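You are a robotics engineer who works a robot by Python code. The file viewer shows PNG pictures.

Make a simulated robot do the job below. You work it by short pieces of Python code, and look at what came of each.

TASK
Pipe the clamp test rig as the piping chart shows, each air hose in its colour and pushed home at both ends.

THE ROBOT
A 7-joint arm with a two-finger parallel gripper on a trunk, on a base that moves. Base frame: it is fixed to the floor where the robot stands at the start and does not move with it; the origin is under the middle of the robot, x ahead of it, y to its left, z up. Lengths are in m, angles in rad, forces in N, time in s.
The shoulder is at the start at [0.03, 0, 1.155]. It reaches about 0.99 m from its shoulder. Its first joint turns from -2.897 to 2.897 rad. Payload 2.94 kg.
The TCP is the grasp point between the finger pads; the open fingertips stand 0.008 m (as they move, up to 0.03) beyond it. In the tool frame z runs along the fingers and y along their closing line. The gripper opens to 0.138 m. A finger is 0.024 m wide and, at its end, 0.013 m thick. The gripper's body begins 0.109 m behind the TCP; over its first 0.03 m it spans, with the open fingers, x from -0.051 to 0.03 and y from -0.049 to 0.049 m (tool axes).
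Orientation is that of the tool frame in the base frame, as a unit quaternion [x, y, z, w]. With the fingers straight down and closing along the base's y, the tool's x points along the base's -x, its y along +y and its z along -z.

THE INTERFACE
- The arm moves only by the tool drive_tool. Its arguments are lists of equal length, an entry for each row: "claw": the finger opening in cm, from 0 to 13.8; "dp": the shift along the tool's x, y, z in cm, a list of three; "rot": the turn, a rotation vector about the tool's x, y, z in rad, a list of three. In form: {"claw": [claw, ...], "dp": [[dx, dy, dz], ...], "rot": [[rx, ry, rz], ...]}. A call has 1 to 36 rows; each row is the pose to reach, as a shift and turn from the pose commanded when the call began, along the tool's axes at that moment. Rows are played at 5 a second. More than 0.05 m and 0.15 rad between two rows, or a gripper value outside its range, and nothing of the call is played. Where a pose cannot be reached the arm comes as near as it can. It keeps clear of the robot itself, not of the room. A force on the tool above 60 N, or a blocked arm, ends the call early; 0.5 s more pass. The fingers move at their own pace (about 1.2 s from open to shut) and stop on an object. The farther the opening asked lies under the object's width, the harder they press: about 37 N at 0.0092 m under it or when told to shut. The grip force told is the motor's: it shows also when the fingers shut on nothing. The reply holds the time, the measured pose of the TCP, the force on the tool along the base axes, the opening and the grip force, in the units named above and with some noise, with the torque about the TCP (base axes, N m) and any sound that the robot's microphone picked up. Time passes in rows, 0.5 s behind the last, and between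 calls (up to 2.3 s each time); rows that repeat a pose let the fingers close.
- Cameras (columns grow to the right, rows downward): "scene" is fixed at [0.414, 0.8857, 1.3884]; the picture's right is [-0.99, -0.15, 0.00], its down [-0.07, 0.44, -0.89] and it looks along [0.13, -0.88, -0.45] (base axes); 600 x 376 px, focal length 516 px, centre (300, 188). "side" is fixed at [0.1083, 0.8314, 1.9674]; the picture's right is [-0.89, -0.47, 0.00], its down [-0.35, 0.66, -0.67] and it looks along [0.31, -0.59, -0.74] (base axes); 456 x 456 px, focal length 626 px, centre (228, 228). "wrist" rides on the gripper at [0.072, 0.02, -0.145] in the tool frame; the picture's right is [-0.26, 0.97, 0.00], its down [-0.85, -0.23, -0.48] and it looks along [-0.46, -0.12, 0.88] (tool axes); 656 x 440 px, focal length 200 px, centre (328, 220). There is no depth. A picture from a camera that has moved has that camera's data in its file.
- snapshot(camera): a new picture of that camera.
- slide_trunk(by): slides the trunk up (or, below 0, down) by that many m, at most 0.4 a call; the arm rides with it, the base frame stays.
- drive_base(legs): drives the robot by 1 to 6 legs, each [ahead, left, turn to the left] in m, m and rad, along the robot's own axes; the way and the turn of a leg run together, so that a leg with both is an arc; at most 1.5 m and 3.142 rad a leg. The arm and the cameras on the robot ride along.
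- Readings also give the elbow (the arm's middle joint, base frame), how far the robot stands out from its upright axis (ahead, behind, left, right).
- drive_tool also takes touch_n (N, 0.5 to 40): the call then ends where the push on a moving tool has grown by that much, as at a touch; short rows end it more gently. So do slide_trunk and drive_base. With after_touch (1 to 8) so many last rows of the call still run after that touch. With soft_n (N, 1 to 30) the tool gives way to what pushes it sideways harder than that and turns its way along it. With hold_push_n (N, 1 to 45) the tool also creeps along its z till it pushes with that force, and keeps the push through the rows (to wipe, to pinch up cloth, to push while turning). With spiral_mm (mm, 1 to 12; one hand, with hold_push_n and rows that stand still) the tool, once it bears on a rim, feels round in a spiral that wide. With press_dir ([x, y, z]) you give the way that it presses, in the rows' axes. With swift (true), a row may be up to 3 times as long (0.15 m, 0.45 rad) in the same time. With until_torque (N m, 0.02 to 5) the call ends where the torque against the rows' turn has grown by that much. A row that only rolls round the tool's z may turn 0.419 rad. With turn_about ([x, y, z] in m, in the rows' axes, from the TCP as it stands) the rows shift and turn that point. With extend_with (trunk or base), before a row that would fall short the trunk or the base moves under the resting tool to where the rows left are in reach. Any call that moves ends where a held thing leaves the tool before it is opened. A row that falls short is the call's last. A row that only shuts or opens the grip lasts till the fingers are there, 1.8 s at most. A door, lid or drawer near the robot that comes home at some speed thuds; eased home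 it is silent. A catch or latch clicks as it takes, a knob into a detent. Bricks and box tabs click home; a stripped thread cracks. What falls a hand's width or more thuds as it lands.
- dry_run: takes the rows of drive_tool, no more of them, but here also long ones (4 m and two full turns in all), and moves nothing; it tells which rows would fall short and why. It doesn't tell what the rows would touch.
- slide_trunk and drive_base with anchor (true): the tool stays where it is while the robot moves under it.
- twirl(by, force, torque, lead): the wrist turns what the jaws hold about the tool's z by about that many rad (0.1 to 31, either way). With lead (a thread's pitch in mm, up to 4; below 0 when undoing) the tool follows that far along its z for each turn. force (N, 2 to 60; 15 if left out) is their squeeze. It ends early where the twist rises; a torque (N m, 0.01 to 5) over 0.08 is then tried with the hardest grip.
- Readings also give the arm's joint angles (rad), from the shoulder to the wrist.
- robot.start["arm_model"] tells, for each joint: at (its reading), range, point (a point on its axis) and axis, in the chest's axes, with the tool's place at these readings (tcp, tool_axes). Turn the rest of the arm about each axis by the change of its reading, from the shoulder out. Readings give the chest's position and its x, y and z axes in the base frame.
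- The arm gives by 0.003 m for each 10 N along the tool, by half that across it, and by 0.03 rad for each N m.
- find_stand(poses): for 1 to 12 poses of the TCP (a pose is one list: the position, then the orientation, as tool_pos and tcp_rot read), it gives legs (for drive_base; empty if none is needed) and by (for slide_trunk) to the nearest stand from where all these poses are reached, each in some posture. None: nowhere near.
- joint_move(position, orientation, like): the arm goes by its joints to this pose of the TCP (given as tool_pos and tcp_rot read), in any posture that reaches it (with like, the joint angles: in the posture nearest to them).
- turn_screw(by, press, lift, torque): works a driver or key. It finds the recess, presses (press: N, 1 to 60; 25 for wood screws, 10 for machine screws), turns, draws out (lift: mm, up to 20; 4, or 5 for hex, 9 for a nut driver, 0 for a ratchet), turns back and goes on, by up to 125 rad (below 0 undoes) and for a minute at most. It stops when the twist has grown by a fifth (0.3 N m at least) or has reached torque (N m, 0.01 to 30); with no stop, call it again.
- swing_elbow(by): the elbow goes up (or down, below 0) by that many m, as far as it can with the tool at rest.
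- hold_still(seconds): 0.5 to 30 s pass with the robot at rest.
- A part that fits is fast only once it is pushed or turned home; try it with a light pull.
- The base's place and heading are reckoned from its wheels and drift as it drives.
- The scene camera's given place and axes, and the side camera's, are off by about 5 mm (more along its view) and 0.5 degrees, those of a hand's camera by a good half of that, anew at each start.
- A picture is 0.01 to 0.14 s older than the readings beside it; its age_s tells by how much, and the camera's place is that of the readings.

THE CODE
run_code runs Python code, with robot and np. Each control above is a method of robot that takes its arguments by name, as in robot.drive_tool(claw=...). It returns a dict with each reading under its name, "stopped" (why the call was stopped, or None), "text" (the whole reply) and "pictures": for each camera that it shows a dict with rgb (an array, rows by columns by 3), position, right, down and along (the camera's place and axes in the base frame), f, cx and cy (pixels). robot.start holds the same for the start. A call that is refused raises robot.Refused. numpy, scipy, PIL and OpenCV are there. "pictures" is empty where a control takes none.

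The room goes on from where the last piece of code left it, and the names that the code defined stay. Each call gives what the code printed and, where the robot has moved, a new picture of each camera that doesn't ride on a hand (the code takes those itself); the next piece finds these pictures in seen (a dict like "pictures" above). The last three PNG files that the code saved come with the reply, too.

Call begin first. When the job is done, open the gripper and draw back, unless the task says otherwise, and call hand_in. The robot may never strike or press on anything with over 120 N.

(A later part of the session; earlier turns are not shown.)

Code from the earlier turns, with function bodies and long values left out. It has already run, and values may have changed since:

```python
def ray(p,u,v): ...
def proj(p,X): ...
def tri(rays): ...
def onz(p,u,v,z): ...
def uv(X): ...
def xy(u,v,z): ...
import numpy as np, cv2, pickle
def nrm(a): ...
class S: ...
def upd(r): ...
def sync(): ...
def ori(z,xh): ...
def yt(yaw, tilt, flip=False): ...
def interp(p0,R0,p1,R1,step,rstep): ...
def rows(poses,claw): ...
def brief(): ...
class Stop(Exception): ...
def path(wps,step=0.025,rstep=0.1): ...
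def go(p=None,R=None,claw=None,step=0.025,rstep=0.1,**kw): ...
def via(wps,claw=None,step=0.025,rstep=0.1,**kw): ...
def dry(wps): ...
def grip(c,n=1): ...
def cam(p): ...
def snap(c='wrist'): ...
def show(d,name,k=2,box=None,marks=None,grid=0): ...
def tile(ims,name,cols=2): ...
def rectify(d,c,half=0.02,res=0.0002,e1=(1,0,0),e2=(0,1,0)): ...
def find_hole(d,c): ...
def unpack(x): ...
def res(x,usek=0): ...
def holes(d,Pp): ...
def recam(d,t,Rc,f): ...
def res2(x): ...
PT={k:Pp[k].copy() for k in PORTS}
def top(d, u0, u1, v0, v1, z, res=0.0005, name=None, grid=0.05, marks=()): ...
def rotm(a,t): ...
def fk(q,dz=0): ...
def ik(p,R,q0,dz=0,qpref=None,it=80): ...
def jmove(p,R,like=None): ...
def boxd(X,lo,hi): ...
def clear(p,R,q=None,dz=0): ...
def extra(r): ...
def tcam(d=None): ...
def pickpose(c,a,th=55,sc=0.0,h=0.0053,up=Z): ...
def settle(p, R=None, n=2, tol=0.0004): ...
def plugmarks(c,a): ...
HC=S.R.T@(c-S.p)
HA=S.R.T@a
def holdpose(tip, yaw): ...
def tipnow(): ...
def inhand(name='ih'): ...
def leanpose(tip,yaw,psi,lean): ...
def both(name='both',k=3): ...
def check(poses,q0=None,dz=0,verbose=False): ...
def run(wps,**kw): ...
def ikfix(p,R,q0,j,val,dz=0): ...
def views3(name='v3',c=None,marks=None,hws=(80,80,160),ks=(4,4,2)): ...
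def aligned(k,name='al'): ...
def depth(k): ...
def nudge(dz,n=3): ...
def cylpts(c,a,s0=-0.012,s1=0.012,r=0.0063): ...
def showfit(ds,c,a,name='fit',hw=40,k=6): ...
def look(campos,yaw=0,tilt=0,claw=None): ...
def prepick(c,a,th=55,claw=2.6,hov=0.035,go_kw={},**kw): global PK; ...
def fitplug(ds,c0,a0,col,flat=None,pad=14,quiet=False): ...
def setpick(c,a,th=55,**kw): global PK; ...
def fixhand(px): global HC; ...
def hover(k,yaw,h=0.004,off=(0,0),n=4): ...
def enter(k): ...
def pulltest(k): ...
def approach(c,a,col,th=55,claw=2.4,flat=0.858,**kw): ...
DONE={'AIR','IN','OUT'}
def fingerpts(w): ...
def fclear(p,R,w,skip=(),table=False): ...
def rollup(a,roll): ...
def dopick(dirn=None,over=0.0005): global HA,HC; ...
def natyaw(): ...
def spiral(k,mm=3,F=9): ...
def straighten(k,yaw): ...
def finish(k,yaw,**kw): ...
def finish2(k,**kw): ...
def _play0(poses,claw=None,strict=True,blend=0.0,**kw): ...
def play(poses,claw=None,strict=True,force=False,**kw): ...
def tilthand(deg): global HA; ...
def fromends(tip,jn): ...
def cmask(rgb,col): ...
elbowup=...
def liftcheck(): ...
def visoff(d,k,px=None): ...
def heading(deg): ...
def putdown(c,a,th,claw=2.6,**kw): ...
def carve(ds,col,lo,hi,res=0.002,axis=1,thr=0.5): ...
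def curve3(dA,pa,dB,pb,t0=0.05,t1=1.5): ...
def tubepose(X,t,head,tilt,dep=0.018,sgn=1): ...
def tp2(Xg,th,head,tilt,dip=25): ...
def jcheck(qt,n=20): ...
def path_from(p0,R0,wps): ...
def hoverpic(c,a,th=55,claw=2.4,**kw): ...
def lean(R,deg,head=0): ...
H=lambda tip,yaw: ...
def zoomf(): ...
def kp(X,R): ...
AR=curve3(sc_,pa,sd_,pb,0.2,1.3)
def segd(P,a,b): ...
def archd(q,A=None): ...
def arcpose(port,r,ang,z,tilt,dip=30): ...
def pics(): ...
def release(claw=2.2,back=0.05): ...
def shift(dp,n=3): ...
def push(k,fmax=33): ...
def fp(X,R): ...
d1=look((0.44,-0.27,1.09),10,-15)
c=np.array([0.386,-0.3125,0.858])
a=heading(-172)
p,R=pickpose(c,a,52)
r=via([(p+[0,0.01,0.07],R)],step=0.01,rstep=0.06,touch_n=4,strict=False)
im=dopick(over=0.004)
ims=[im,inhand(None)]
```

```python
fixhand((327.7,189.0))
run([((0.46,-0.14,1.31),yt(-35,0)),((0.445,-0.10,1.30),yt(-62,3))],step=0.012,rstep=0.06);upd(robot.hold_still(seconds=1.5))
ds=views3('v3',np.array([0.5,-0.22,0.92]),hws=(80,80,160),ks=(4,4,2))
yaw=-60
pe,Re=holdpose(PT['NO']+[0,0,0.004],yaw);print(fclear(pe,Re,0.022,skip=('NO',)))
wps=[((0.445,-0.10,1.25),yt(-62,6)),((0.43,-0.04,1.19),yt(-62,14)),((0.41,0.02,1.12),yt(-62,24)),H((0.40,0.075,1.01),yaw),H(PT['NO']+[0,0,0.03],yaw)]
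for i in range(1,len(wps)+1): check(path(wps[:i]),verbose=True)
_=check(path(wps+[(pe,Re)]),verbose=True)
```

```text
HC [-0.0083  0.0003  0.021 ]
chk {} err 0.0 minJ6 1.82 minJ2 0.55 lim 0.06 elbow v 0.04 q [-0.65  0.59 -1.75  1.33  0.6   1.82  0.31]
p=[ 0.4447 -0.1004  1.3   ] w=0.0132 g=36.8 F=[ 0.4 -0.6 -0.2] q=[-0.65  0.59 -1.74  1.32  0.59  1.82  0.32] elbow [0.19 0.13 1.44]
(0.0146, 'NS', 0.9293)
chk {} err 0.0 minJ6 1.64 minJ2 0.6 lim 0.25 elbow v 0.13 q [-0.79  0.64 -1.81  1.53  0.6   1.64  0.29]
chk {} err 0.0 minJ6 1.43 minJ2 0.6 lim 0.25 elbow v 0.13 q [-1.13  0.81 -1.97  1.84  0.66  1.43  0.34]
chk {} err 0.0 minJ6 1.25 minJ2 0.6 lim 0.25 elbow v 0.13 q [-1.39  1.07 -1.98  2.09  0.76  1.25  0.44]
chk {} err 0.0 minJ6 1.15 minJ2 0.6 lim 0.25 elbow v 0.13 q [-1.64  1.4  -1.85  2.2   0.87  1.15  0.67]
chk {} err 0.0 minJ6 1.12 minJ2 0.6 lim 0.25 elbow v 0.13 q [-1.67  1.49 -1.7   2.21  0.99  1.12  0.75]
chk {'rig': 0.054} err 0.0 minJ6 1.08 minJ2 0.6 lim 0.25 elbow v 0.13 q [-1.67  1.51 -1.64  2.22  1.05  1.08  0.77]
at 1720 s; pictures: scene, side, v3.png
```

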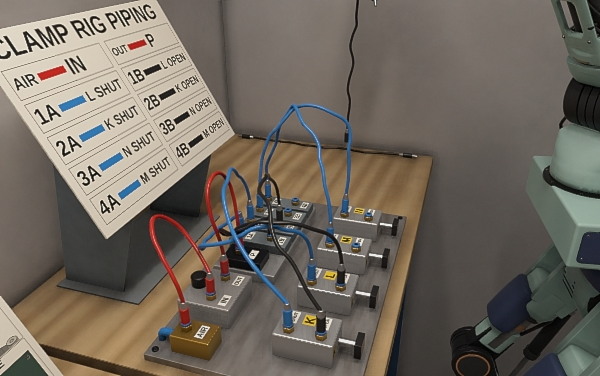

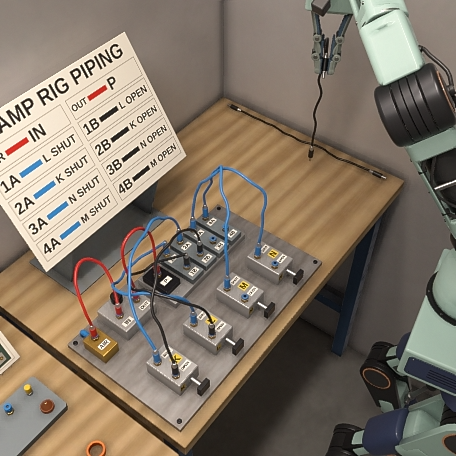

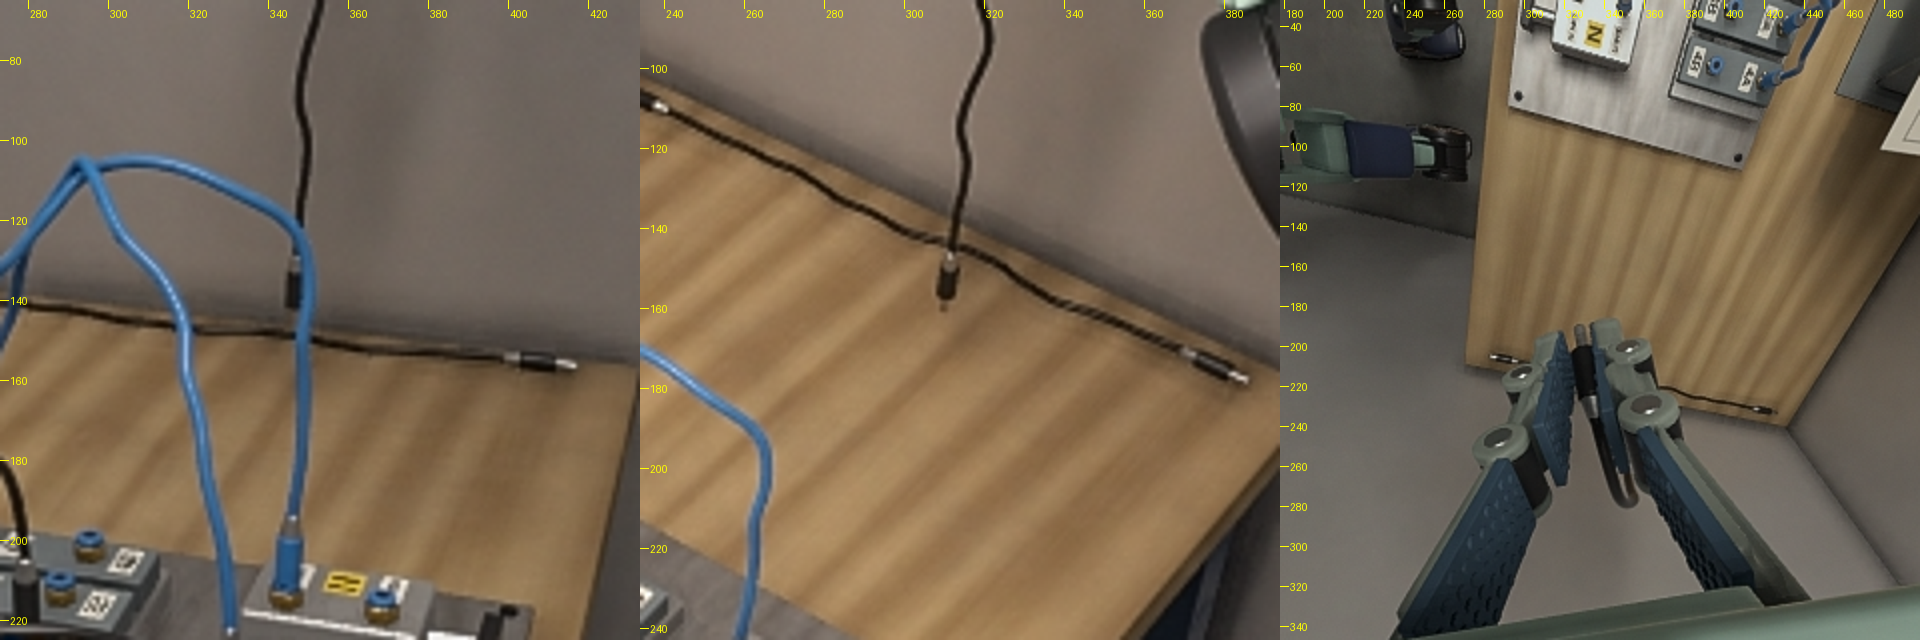

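```python
X,e=tri([ray(ds[0],346,146),ray(ds[1],309.7,160.5)]);print(X,e)
elbowup(S.cp.copy(),S.cR.copy(),np.array([-0.4,0.3,-1.0,1.3,0.3,1.7,0.5]))
wps[0]=(S.cp+[0,0,-(X[2]-0.8515)+0.003],yt(-62,3))
w,e,q,ev=check(path(wps+[(pe,Re)]),verbose=True)
run(wps[:1],step=0.01)
r=via(wps[1:],step=0.008,rstep=0.04,touch_n=4,strict=False);print(brief(),r['stopped'])
if not r['stopped']:
    hover('NO',yaw);d=aligned('NO');e=visoff(d,'NO')
both('b1',2)
```

```text
[ 0.5185 -0.2319  0.911 ] [0.00043455538954615677, 0.0004345553895459321]
elbowup [-0.49  0.2  -1.07  1.33  0.14  1.67  0.7 ] 0.0 {}
p=[ 0.4444 -0.1002  1.3002] w=0.0132 g=36.8 F=[ 0.5  0.2 -0.4] q=[-0.47  0.2  -1.03  1.32  0.13  1.67  0.7 ] [0.12 0.03 1.49]
chk {'rig': 0.054} err 0.0 minJ6 0.77 minJ2 -0.08 lim 0.35 elbow v -0.01 q [-1.05  0.45 -0.53  2.22 -0.63  0.77  2.27]
chk {} err 0.0 minJ6 1.5 minJ2 0.16 lim 0.39 elbow v 0.03 q [-0.52  0.16 -1.03  1.52  0.1   1.5   0.73]
p=[ 0.4446 -0.1013  1.2438] w=0.0132 g=36.6 F=[ 0.2 -0.6 -0.5] q=[-0.51  0.16 -1.02  1.52  0.1   1.5   0.73] elbow [0.11 0.03 1.49]
p=[0.388  0.1169 0.9829] w=0.0132 g=36.5 F=[0.4 0.4 0.4] q=[-1.04  0.38 -0.52  2.21 -0.65  0.84  2.25] None
hover tip-port [-1.7  1.1  5.6] mm axis [0.2 0.1] F=[ 0.3 -0.8 -0.5]
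hole contrast 51.5
vis offset mm [-1.  -0.5]
at 1742 s; pictures: scene, side, al.png, b1.png
```

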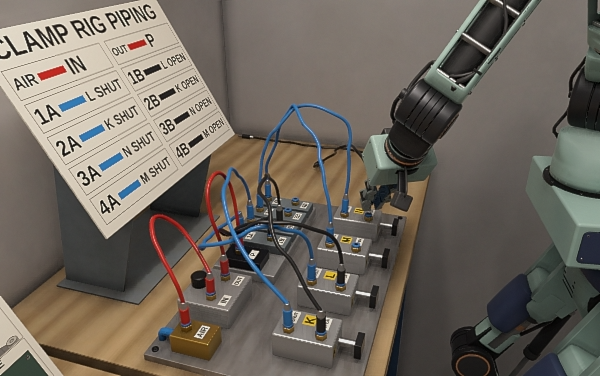

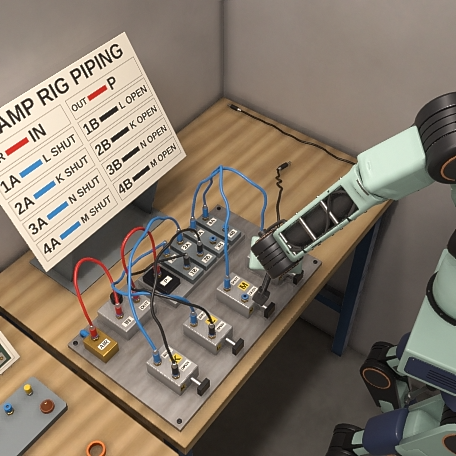

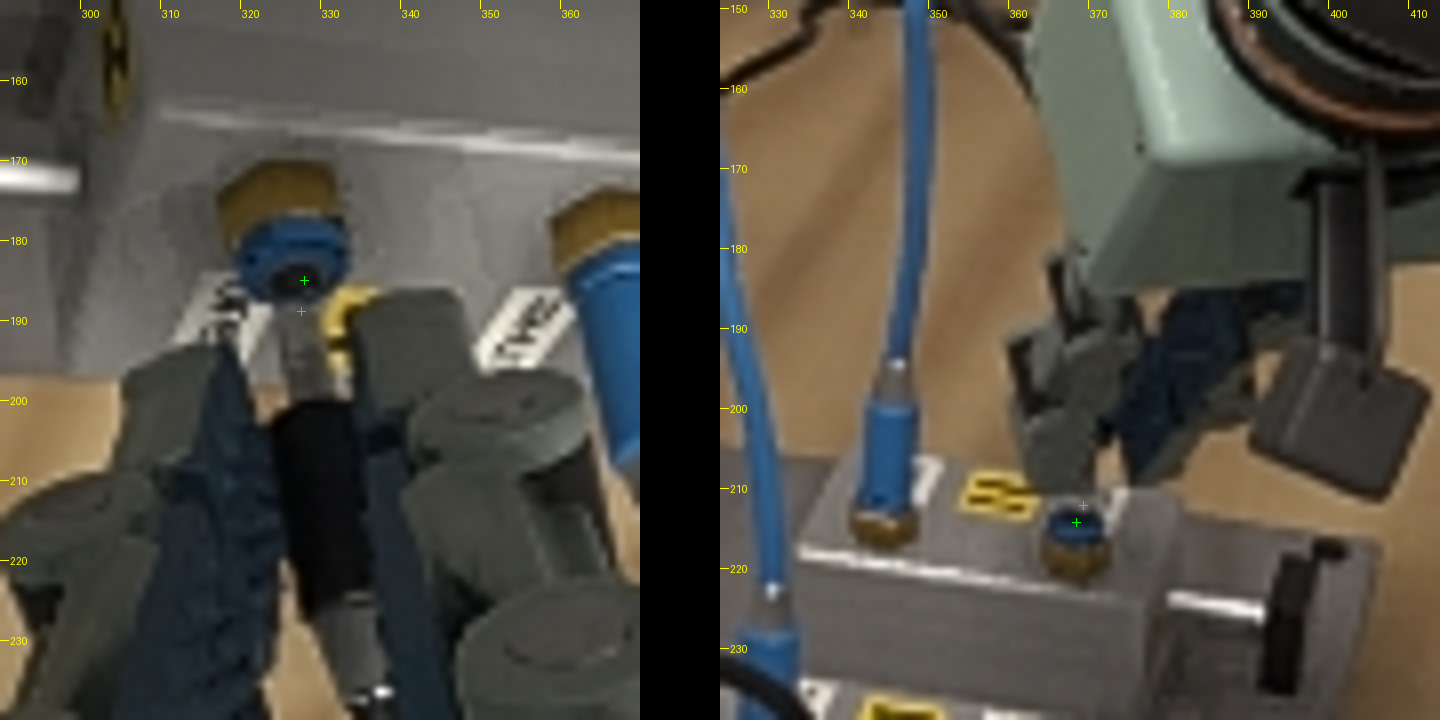

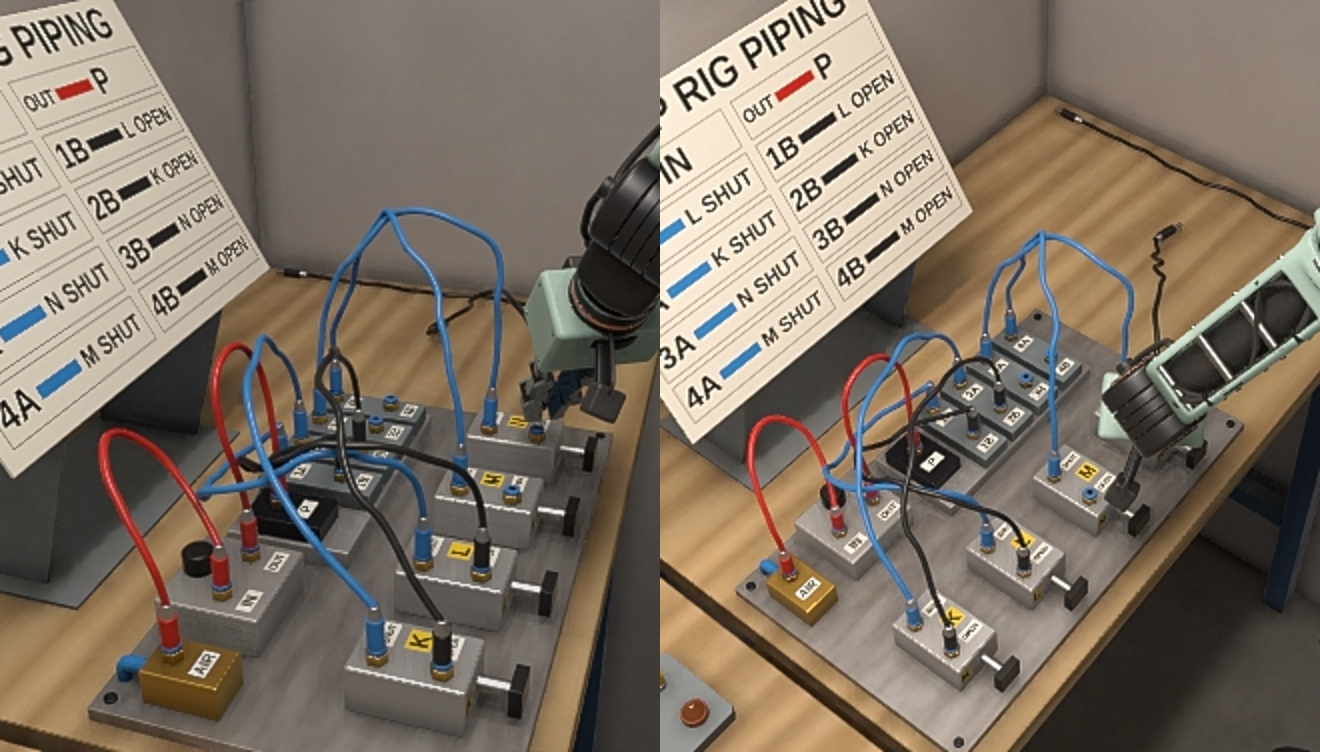

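```python
print(yaw)
hover('NO',yaw,off=(-0.0006,0)); finish('NO',yaw)
print(DONE)
```

```text
-60
hover tip-port [-0.8 -0.5  3.5] mm axis [0.1 0.2] F=[ 0.1 -0.1 -1.1]
enter tip-port [ 0.3 -0.9 -2.9] mm axis [ 0.3 -0. ] F=[ 1.6 -1.3  1.1]
ON RIM
spiral tip-port [ 0.1 -0.7 -9.6] mm axis [-0.4 -1.4] F=[0.2 0.  0. ] the tool went since the first touch: [0.0012, 0.0001, -0.0068] | stopped in row 3: it sank and bears again, or is held from two sides; the commanded pose is now the measured one stopped in row 3: it sank and bears again, or is held from two sides; the commanded pose is now the measured one
straight tip-port [ 0.2 -0.7 -9.1] mm axis [-0.4 -0.3] F=[-2.7 -1.6  0.7]
   tip-port [  0.6  -0.1 -11.4] mm axis [ 0.3 -0.7] F=[ 0.4 -0.6 15.4] [-0.5 -0.1 15.8] 
   tip-port [  0.6  -1.3 -14.2] mm axis [ 0.2 -0.8] F=[-1.1 -0.8 15.9] [-1.  -0.2 16.9] heard: snap
bottom tip-port [  0.1  -0.4 -15.4] mm axis [ 0.3 -0.8] F=[-1.6  0.5 19.5] SNAP
pull [1.86, 2.05, -6.26] moved 0.1 
reseat tip-port [ -0.   -0.1 -15.5] mm axis [ 0.3 -0.7] F=[-0.1  2.3 19.4] 
NO done
{'P', '2A', 'OUT', 'NS', 'KS', '1A', 'NO', '4A', '2B', '3A', 'IN', 'LS', 'KO', 'MS', 'AIR', 'LO', '1B'}
at 1763 s; pictures: scene, side
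```

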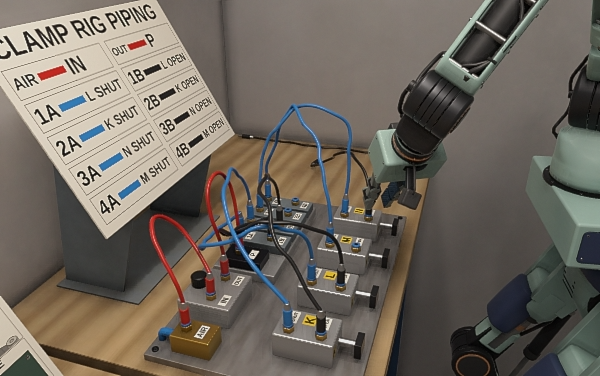

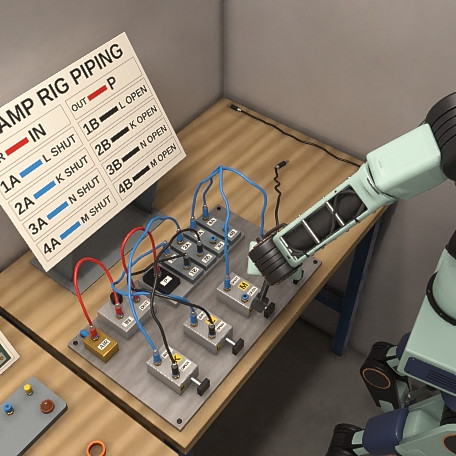

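```python
sync(); brief()
print([k for k in vars(S)] if hasattr(S,'__dict__') else S)
print(S.p,S.q if hasattr(S,'q') else '')
d=snap('wrist'); show(d,'w',2)
```

```text
<lambda> (tip, yaw)
['__module__', '__firstlineno__', '__static_attributes__', '__dict__', '__weakref__', '__doc__', 'r', 'p', 'R', 'w', 'q', 'F', 'cp', 'cR', 'claw', 'HE', 'FC']
[0.3748 0.1407 0.9763] [-1.082  0.408 -0.485  2.183 -0.602  0.874  2.281]
at 1763 s; pictures: w.png
```

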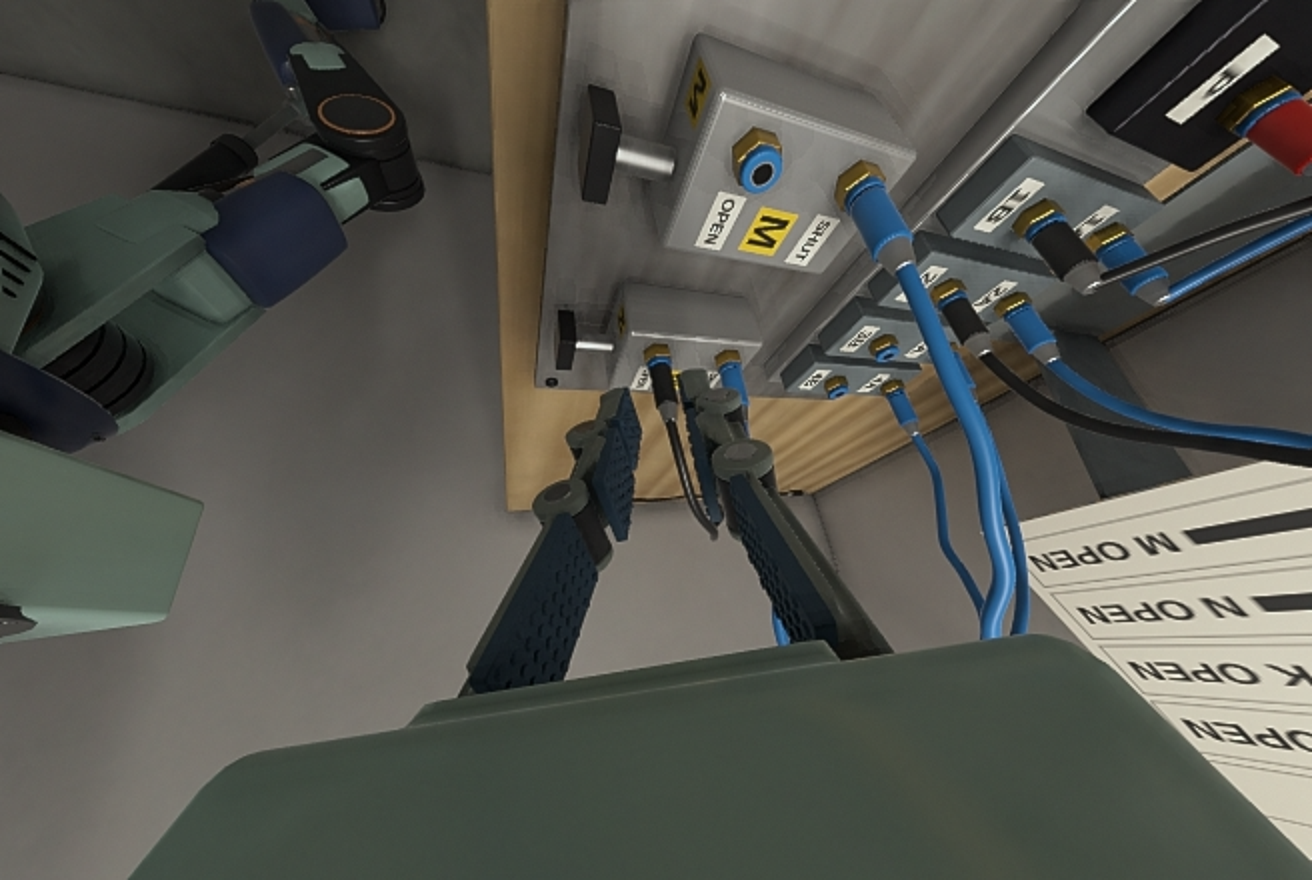

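```python
print(S.HE)
print(yt(0,0)); print(yt(-30,20))
R1=yt(-40,25)
wps=[(S.cp+[-0.025,0.0,0.06],S.cR),(np.array([0.34,0.08,1.10]),R1)]
check(path(wps),verbose=True)
r=via(wps,step=0.012,rstep=0.06,touch_n=3,strict=False);print(brief(),r['stopped'])
d=snap();show(d,'w',2);both('b1',2)
```

```text
(array([ 0.069 ,  0.0182, -0.1399]), array([[-0.2621, -0.851 , -0.4551],
       [ 0.965 , -0.2286, -0.1284],
       [ 0.0053, -0.4729,  0.8811]]), np.float64(199.70430355773206))
[[-1.  0.  0.]
 [-0.  1.  0.]
 [ 0.  0. -1.]]
[[-0.8138  0.5     0.2962]
 [ 0.4698  0.866  -0.171 ]
 [-0.342   0.     -0.9397]]
chk {} err 0.0 minJ6 0.93 minJ2 -0.29 lim 0.22 elbow v -0.07 q [-1.09 -0.29 -0.56  2.35 -0.68  1.07  1.75]
p=[0.3399 0.0793 1.0984] w=0.0214 g=0.2 F=[ 0.1 -0.5 -0.2] q=[-1.07 -0.28 -0.55  2.35 -0.67  1.06  1.74] None
at 1770 s; pictures: scene, side, w.png, b1.png
```

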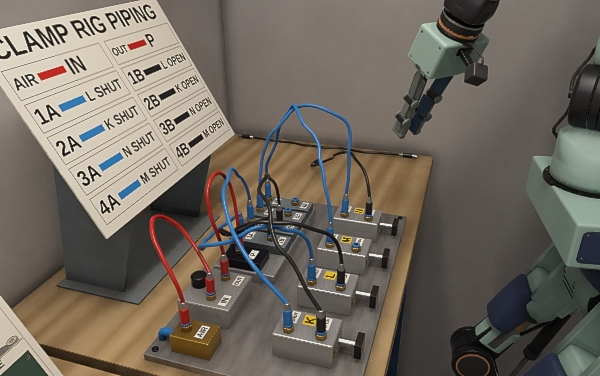

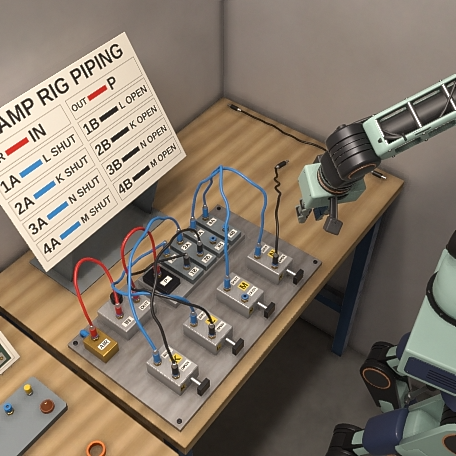

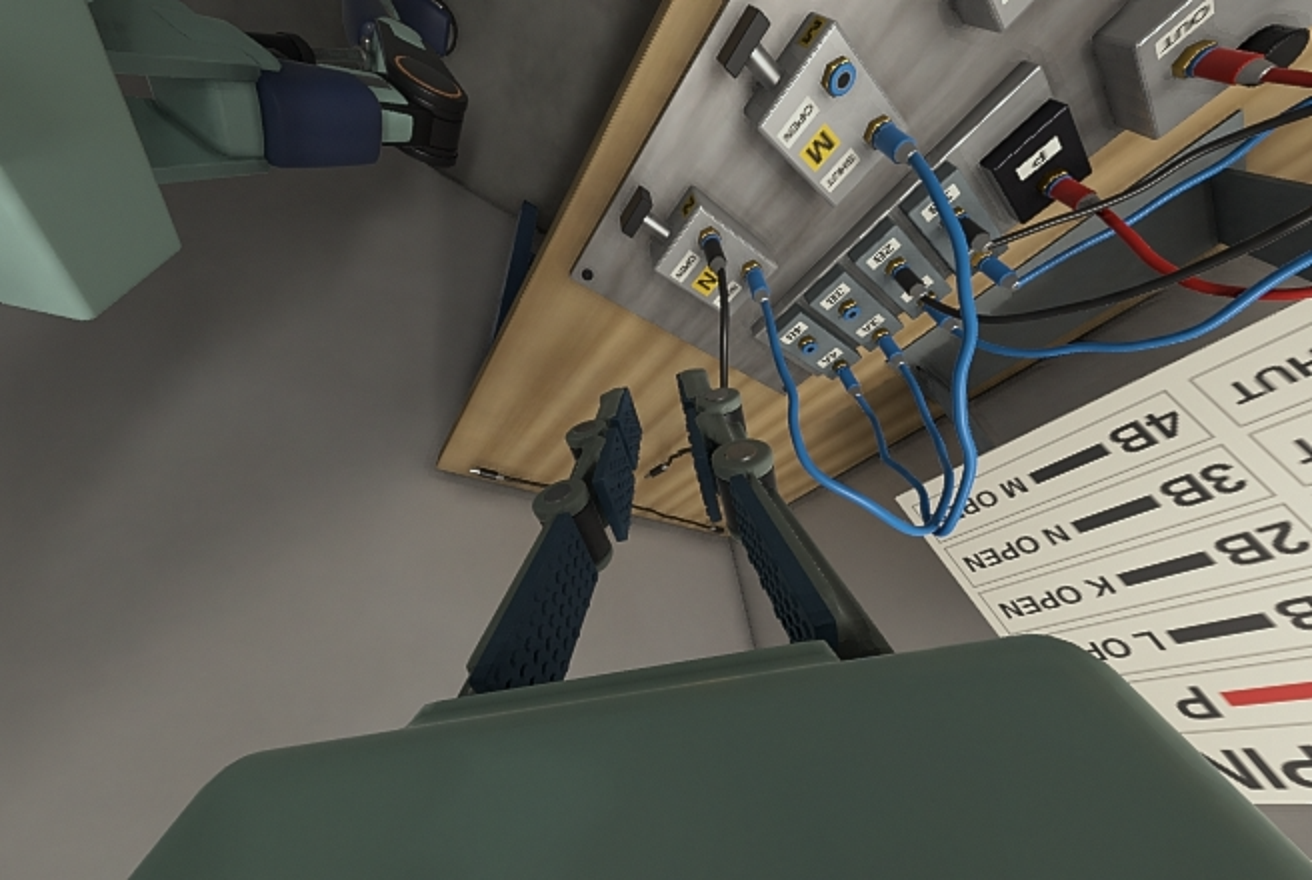

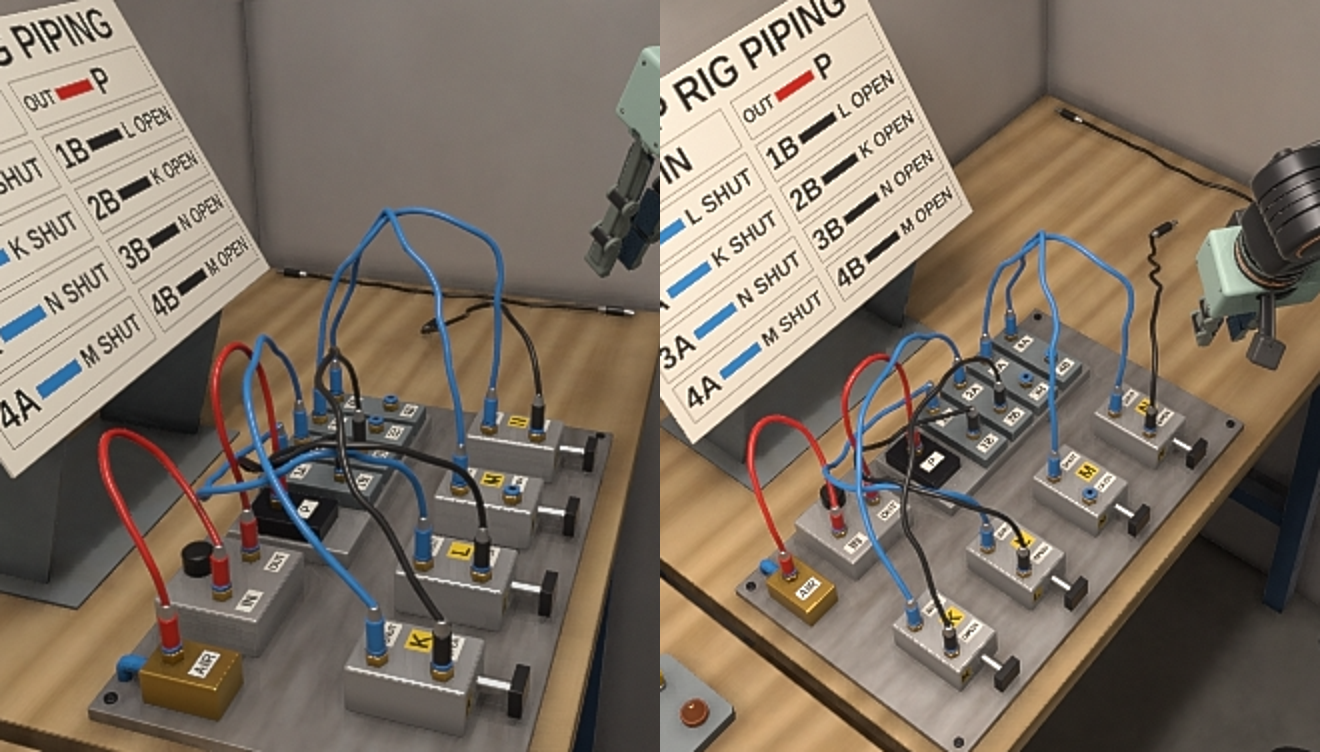

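```python
R=yt(0,0);p=np.array([0.50,-0.17,1.12])-R@S.HE[0]
wps=[(np.array([0.40,-0.08,1.12]),yt(-20,10)),(p+[0,0,0.06],R),(p,R)]
check(path(wps),verbose=True)
r=via(wps,claw=7,step=0.02,rstep=0.08,touch_n=3,strict=False);upd(robot.hold_still(seconds=0.5));print(brief(),r['stopped'])
dA=snap();show(dA,'w',2);top(dA,0.32,0.80,-0.40,0.02,0.858,0.0005,'top')
```

```text
chk {} err 0.0 minJ6 1.04 minJ2 -0.99 lim 0.22 elbow v -0.23 q [-2.   -0.99 -2.01  1.42 -0.9   1.3   0.21]
p=[ 0.5695 -0.1868  0.9806] w=0.0695 g=0.0 F=[-0.4 -0.9  0.4] q=[-2.   -1.01 -1.98  1.41 -0.93  1.32  0.23] None
at 1789 s; pictures: scene, side, w.png, top.png
```

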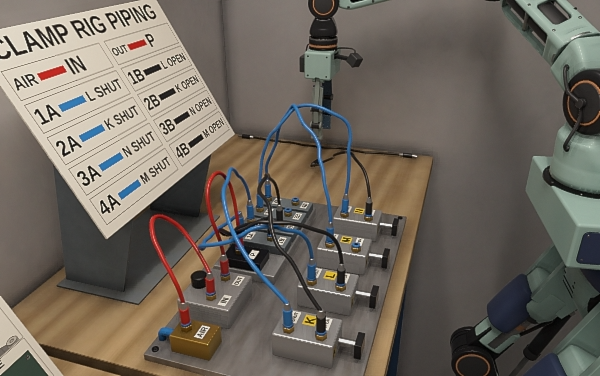

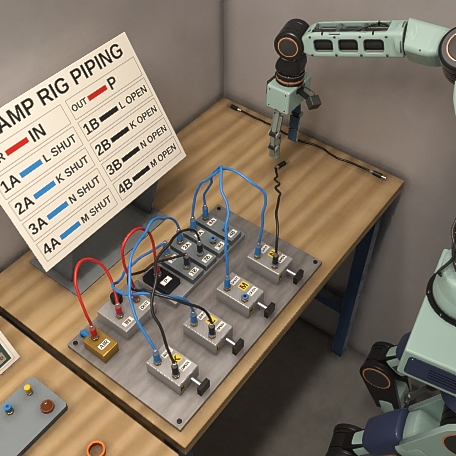

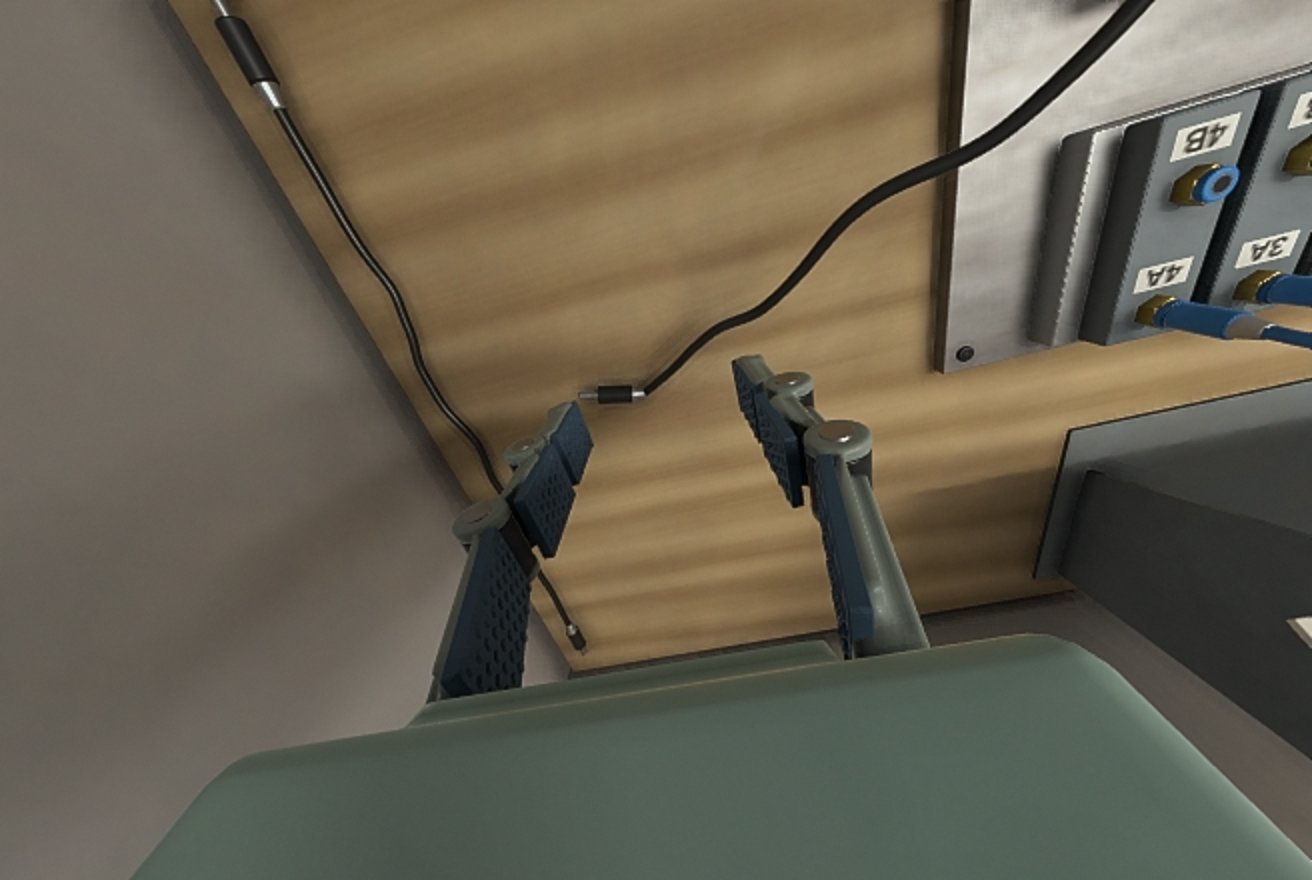

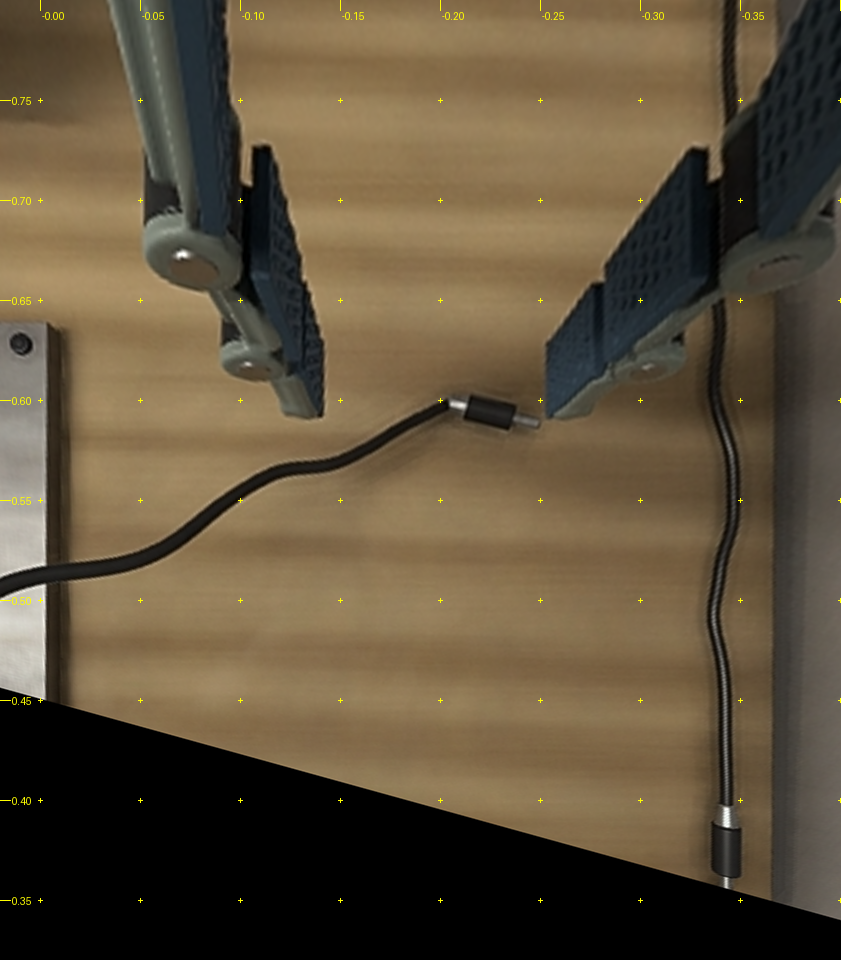

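```python
top(dA,0.55,0.65,-0.29,-0.17,0.858,0.00015,'top',grid=0.01)
c,a=fromends((0.5885,-0.250),(0.598,-0.204));print(c,a,np.rad2deg(np.arctan2(a[1],a[0])))
for th in (40,44,48,52):
    p,R=pickpose(c,a,th)
    q,e=ik(p,R,S.q,0,np.array([0,0.5,0,1.7,0,0.9,0]))
    pp,RR,ps,ax=fk(q);print(th,np.round(q,2),round(e,4),'wrist',np.round(ps[5],3),'elbow',np.round(ps[3],2),{k:round(float(v),3) for k,v in clear(p,R,q,0).items() if v<0.1},archd(q))
print(AR)
```

```text
[ 0.5937 -0.225   0.858 ] [-0.2023 -0.9793  0.    ] -101.6687740003689
40 [-2.36 -1.29 -2.13  1.31 -1.63  1.63 -0.76] 0.0 wrist [ 0.63  -0.047  1.088] elbow [ 0.33 -0.18  1.22] {'chart': 0.055, 'table': 0.042} [0.132 0.132 0.227]
44 [-2.4  -1.31 -2.15  1.29 -1.66  1.67 -0.74] 0.0 wrist [ 0.634 -0.031  1.075] elbow [ 0.34 -0.17  1.21] {'chart': 0.038, 'table': 0.039} [0.118 0.12  0.22 ]
48 [-2.44 -1.33 -2.18  1.27 -1.7   1.71 -0.72] 0.0 wrist [ 0.637 -0.016  1.061] elbow [ 0.35 -0.15  1.21] {'chart': 0.021, 'legs': 0.092, 'table': 0.036, 'rig': 0.094} [0.105 0.11  0.214]
52 [-2.48 -1.35 -2.21  1.24 -1.73  1.75 -0.71] 0.0 wrist [ 0.64  -0.003  1.045] elbow [ 0.36 -0.14  1.2 ] {'chart': 0.005, 'legs': 0.08, 'table': 0.033, 'rig': 0.078} [0.095 0.101 0.208]
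[[0.6088 0.0784 0.9742]
 [0.5929 0.088  1.0119]
 [0.5766 0.0759 1.0406]
 [0.5603 0.0638 1.0693]
 [0.5278 0.0751 1.1042]
 [0.5025 0.1133 1.0901]
 [0.4751 0.1391 1.0657]
 [0.4613 0.1748 1.0314]
 [0.4504 0.1991 0.9884]]
at 1789 s; pictures: top.png
```

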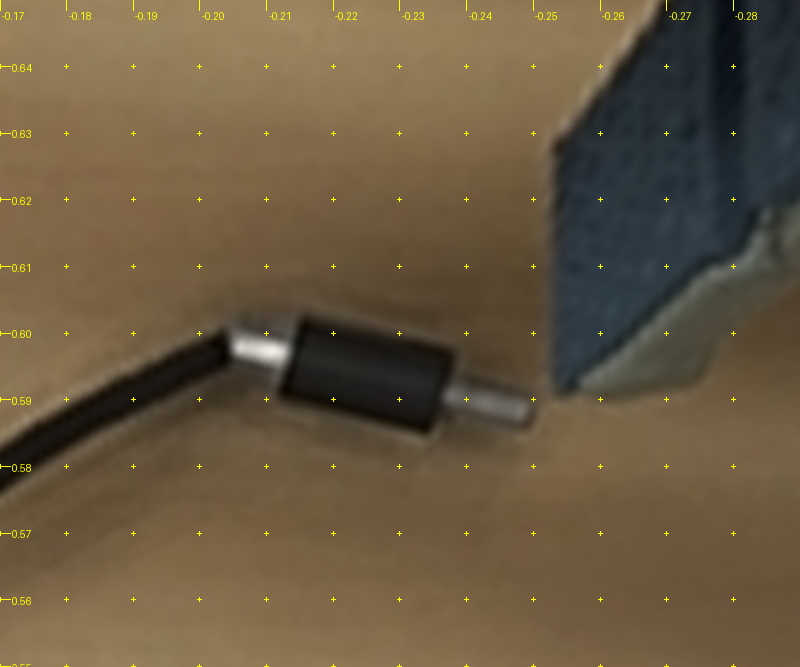

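```python
c=np.array([0.5937,-0.2247,0.858]);a=heading(-102.5);th=46
p,R=pickpose(c,a,th)
wps=[(np.array([0.56,-0.21,0.99]),yt(-50,10)),(np.array([0.57,-0.23,0.97]),yt(-98,30)),(p+[-0.0,-0.01,0.05],R)]
print(np.round(R,2),np.round(yt(-102.5,46),2))
check(path(wps),verbose=True)
```

```text
[[-0.15 -0.98 -0.16]
 [-0.68  0.22 -0.7 ]
 [ 0.72 -0.   -0.69]] [[ 0.15  0.98 -0.16]
 [ 0.68 -0.22 -0.7 ]
 [-0.72  0.   -0.69]]
chk {'chart': 0.053} err 0.0 minJ6 1.07 minJ2 -1.12 lim 0.08 elbow v -0.24 q [-2.5  -1.12 -2.39  1.28 -1.43  1.57 -0.79]
at 1789 s; pictures: none, as the robot has not moved
```

```python
print(np.round(yt(77.5,-46),2))
wps=[(np.array([0.56,-0.20,0.99]),yt(40,-5)),(np.array([0.575,-0.23,0.97]),yt(75,-28)),(p+[0.0,-0.005,0.05],R)]
w,e,q,ev=check(path(wps),verbose=True)
if min(w.values())>0.02 and e<0.002:
    r=via(wps,claw=2.4,step=0.015,rstep=0.08,touch_n=3,strict=False);print(brief(),r['stopped'],np.round(uv(S.r['elbow']),2))
    if not r['stopped']: d=hoverpic(c,a,th,2.4,hov=0.025,go_kw=dict(step=0.008,touch_n=3,strict=False))
```

```text
[[-0.15 -0.98 -0.16]
 [-0.68  0.22 -0.7 ]
 [ 0.72 -0.   -0.69]]
chk {'chart': 0.05} err 0.0 minJ6 1.34 minJ2 -1.18 lim 0.29 elbow v -0.24 q [-2.45 -1.18 -2.25  1.28 -1.53  1.66 -0.78]
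p=[ 0.5963 -0.2213  0.9282] w=0.0235 g=0.0 F=[-0.5  0.4  0. ] q=[-2.44 -1.18 -2.25  1.28 -1.54  1.66 -0.78] None [ 0.33 -0.15  1.26]
p=[ 0.5971 -0.2142  0.9016] w=0.0235 g=0.1 F=[0.2 0.3 0.2] q=[-2.46 -1.22 -2.26  1.28 -1.56  1.64 -0.74]
at 1797 s; pictures: scene, side, pre.png
```

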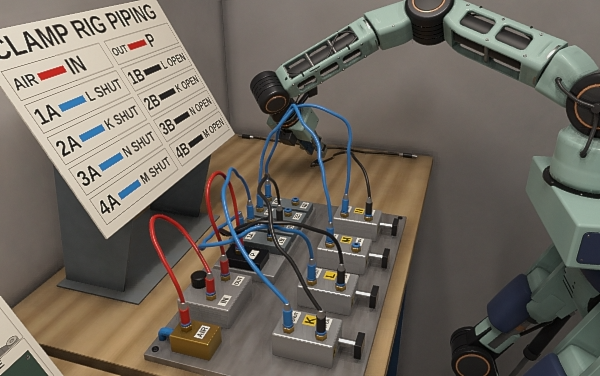

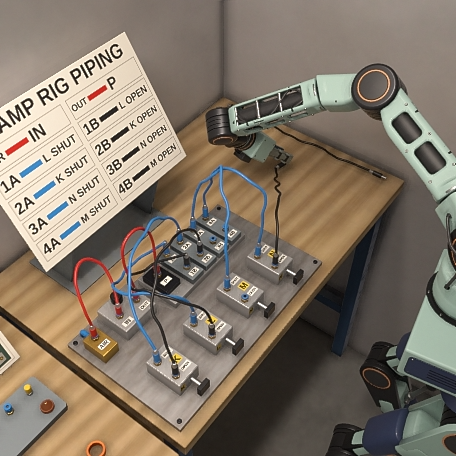

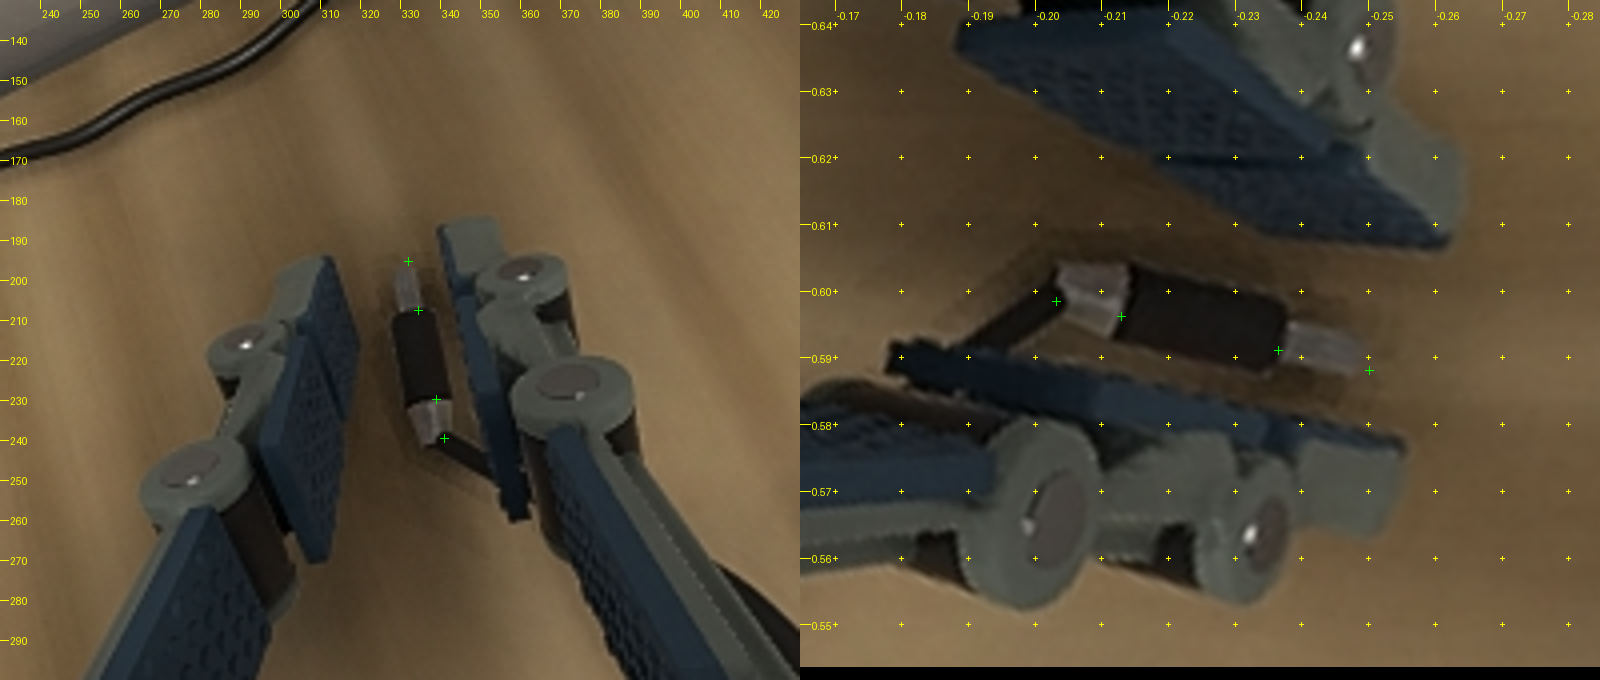

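```python
c=np.array([0.5960,-0.2250,0.858]);a=heading(-101.5)
setpick(c,a,th);im=dopick(over=0.004);liftcheck();print(brief());im2=inhand(None);tile([im,im2],'ih')
```

```text
down [-0.0006  0.0011 -0.    ]
p=[ 0.5974 -0.2141  0.879 ] w=0.0129 g=36.7 F=[ 0.9 -0.4  0. ] q=[-2.47 -1.26 -2.28  1.27 -1.58  1.62 -0.74]
in hand [-0.0075 -0.0008  0.0225] [0.6952 0.0039 0.7188]
p=[ 0.5984 -0.2131  0.8916] w=0.0129 g=37.0 F=[ 0.1 -0.5 -0.2] q=[-2.47 -1.24 -2.27  1.27 -1.57  1.63 -0.75]
at 1805 s; pictures: scene, side, ih.png
```

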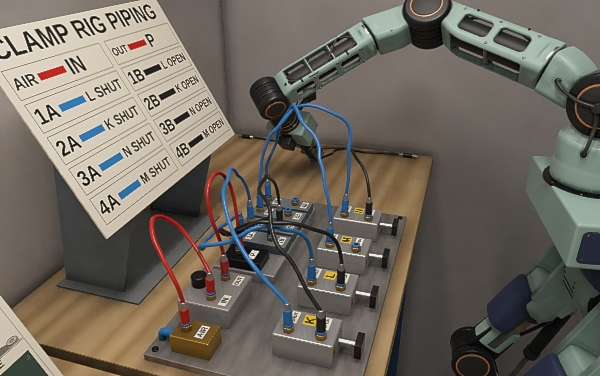

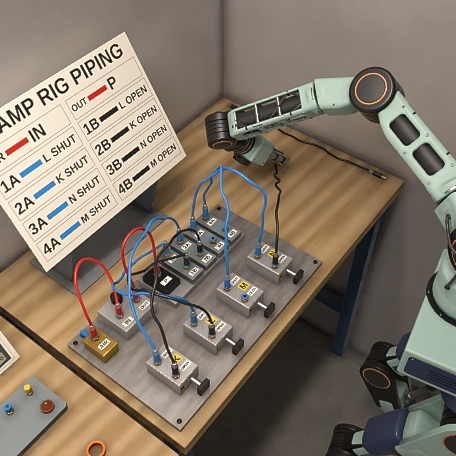

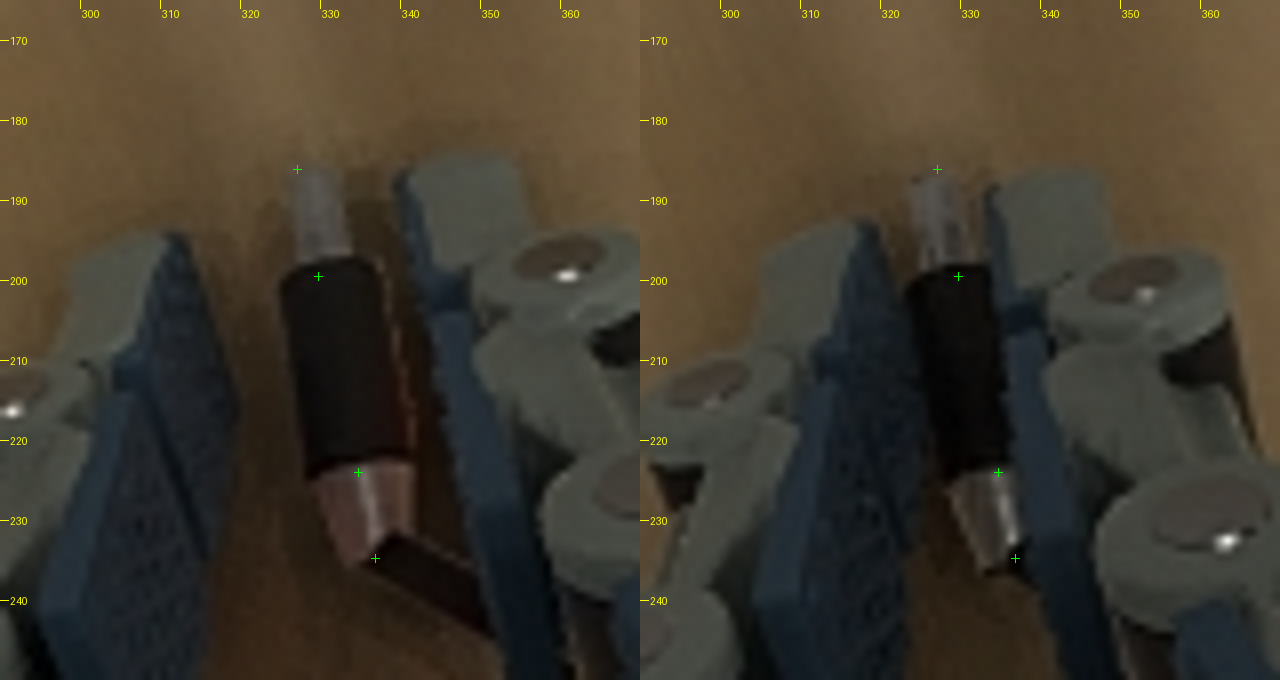

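```python
fixhand((327.0,187.3))
def tp(tip,R): return (np.array(tip,float)-R@(HC+0.026*nrm(HA)),R)
wps=[tp((0.59,-0.235,0.91),yt(77,-35)),tp((0.575,-0.20,0.935),yt(76,-5)),tp((0.56,-0.15,0.95),yt(74,25)),H((0.555,-0.10,0.955),72)]
w,e,q,ev=check(path(wps),verbose=True)
if min(w.values())>0.02 and e<0.002 and ev>-0.27:
    r=via(wps,step=0.01,rstep=0.06,touch_n=3,strict=False);print(brief(),r['stopped'],np.round(uv(S.r['elbow']),2))
    d=snap();show(d,'w',2);both('b1',2)
```

```text
HC [-0.0083  0.0001  0.022 ]
chk {'chart': 0.058, 'wall': -0.018} err 0.0 minJ6 1.23 minJ2 -1.47 lim 0.0 elbow v -0.34 q [-1.63 -1.47 -1.56  1.56 -0.77  1.23 -1.17]
at 1805 s; pictures: none, as the robot has not moved
```

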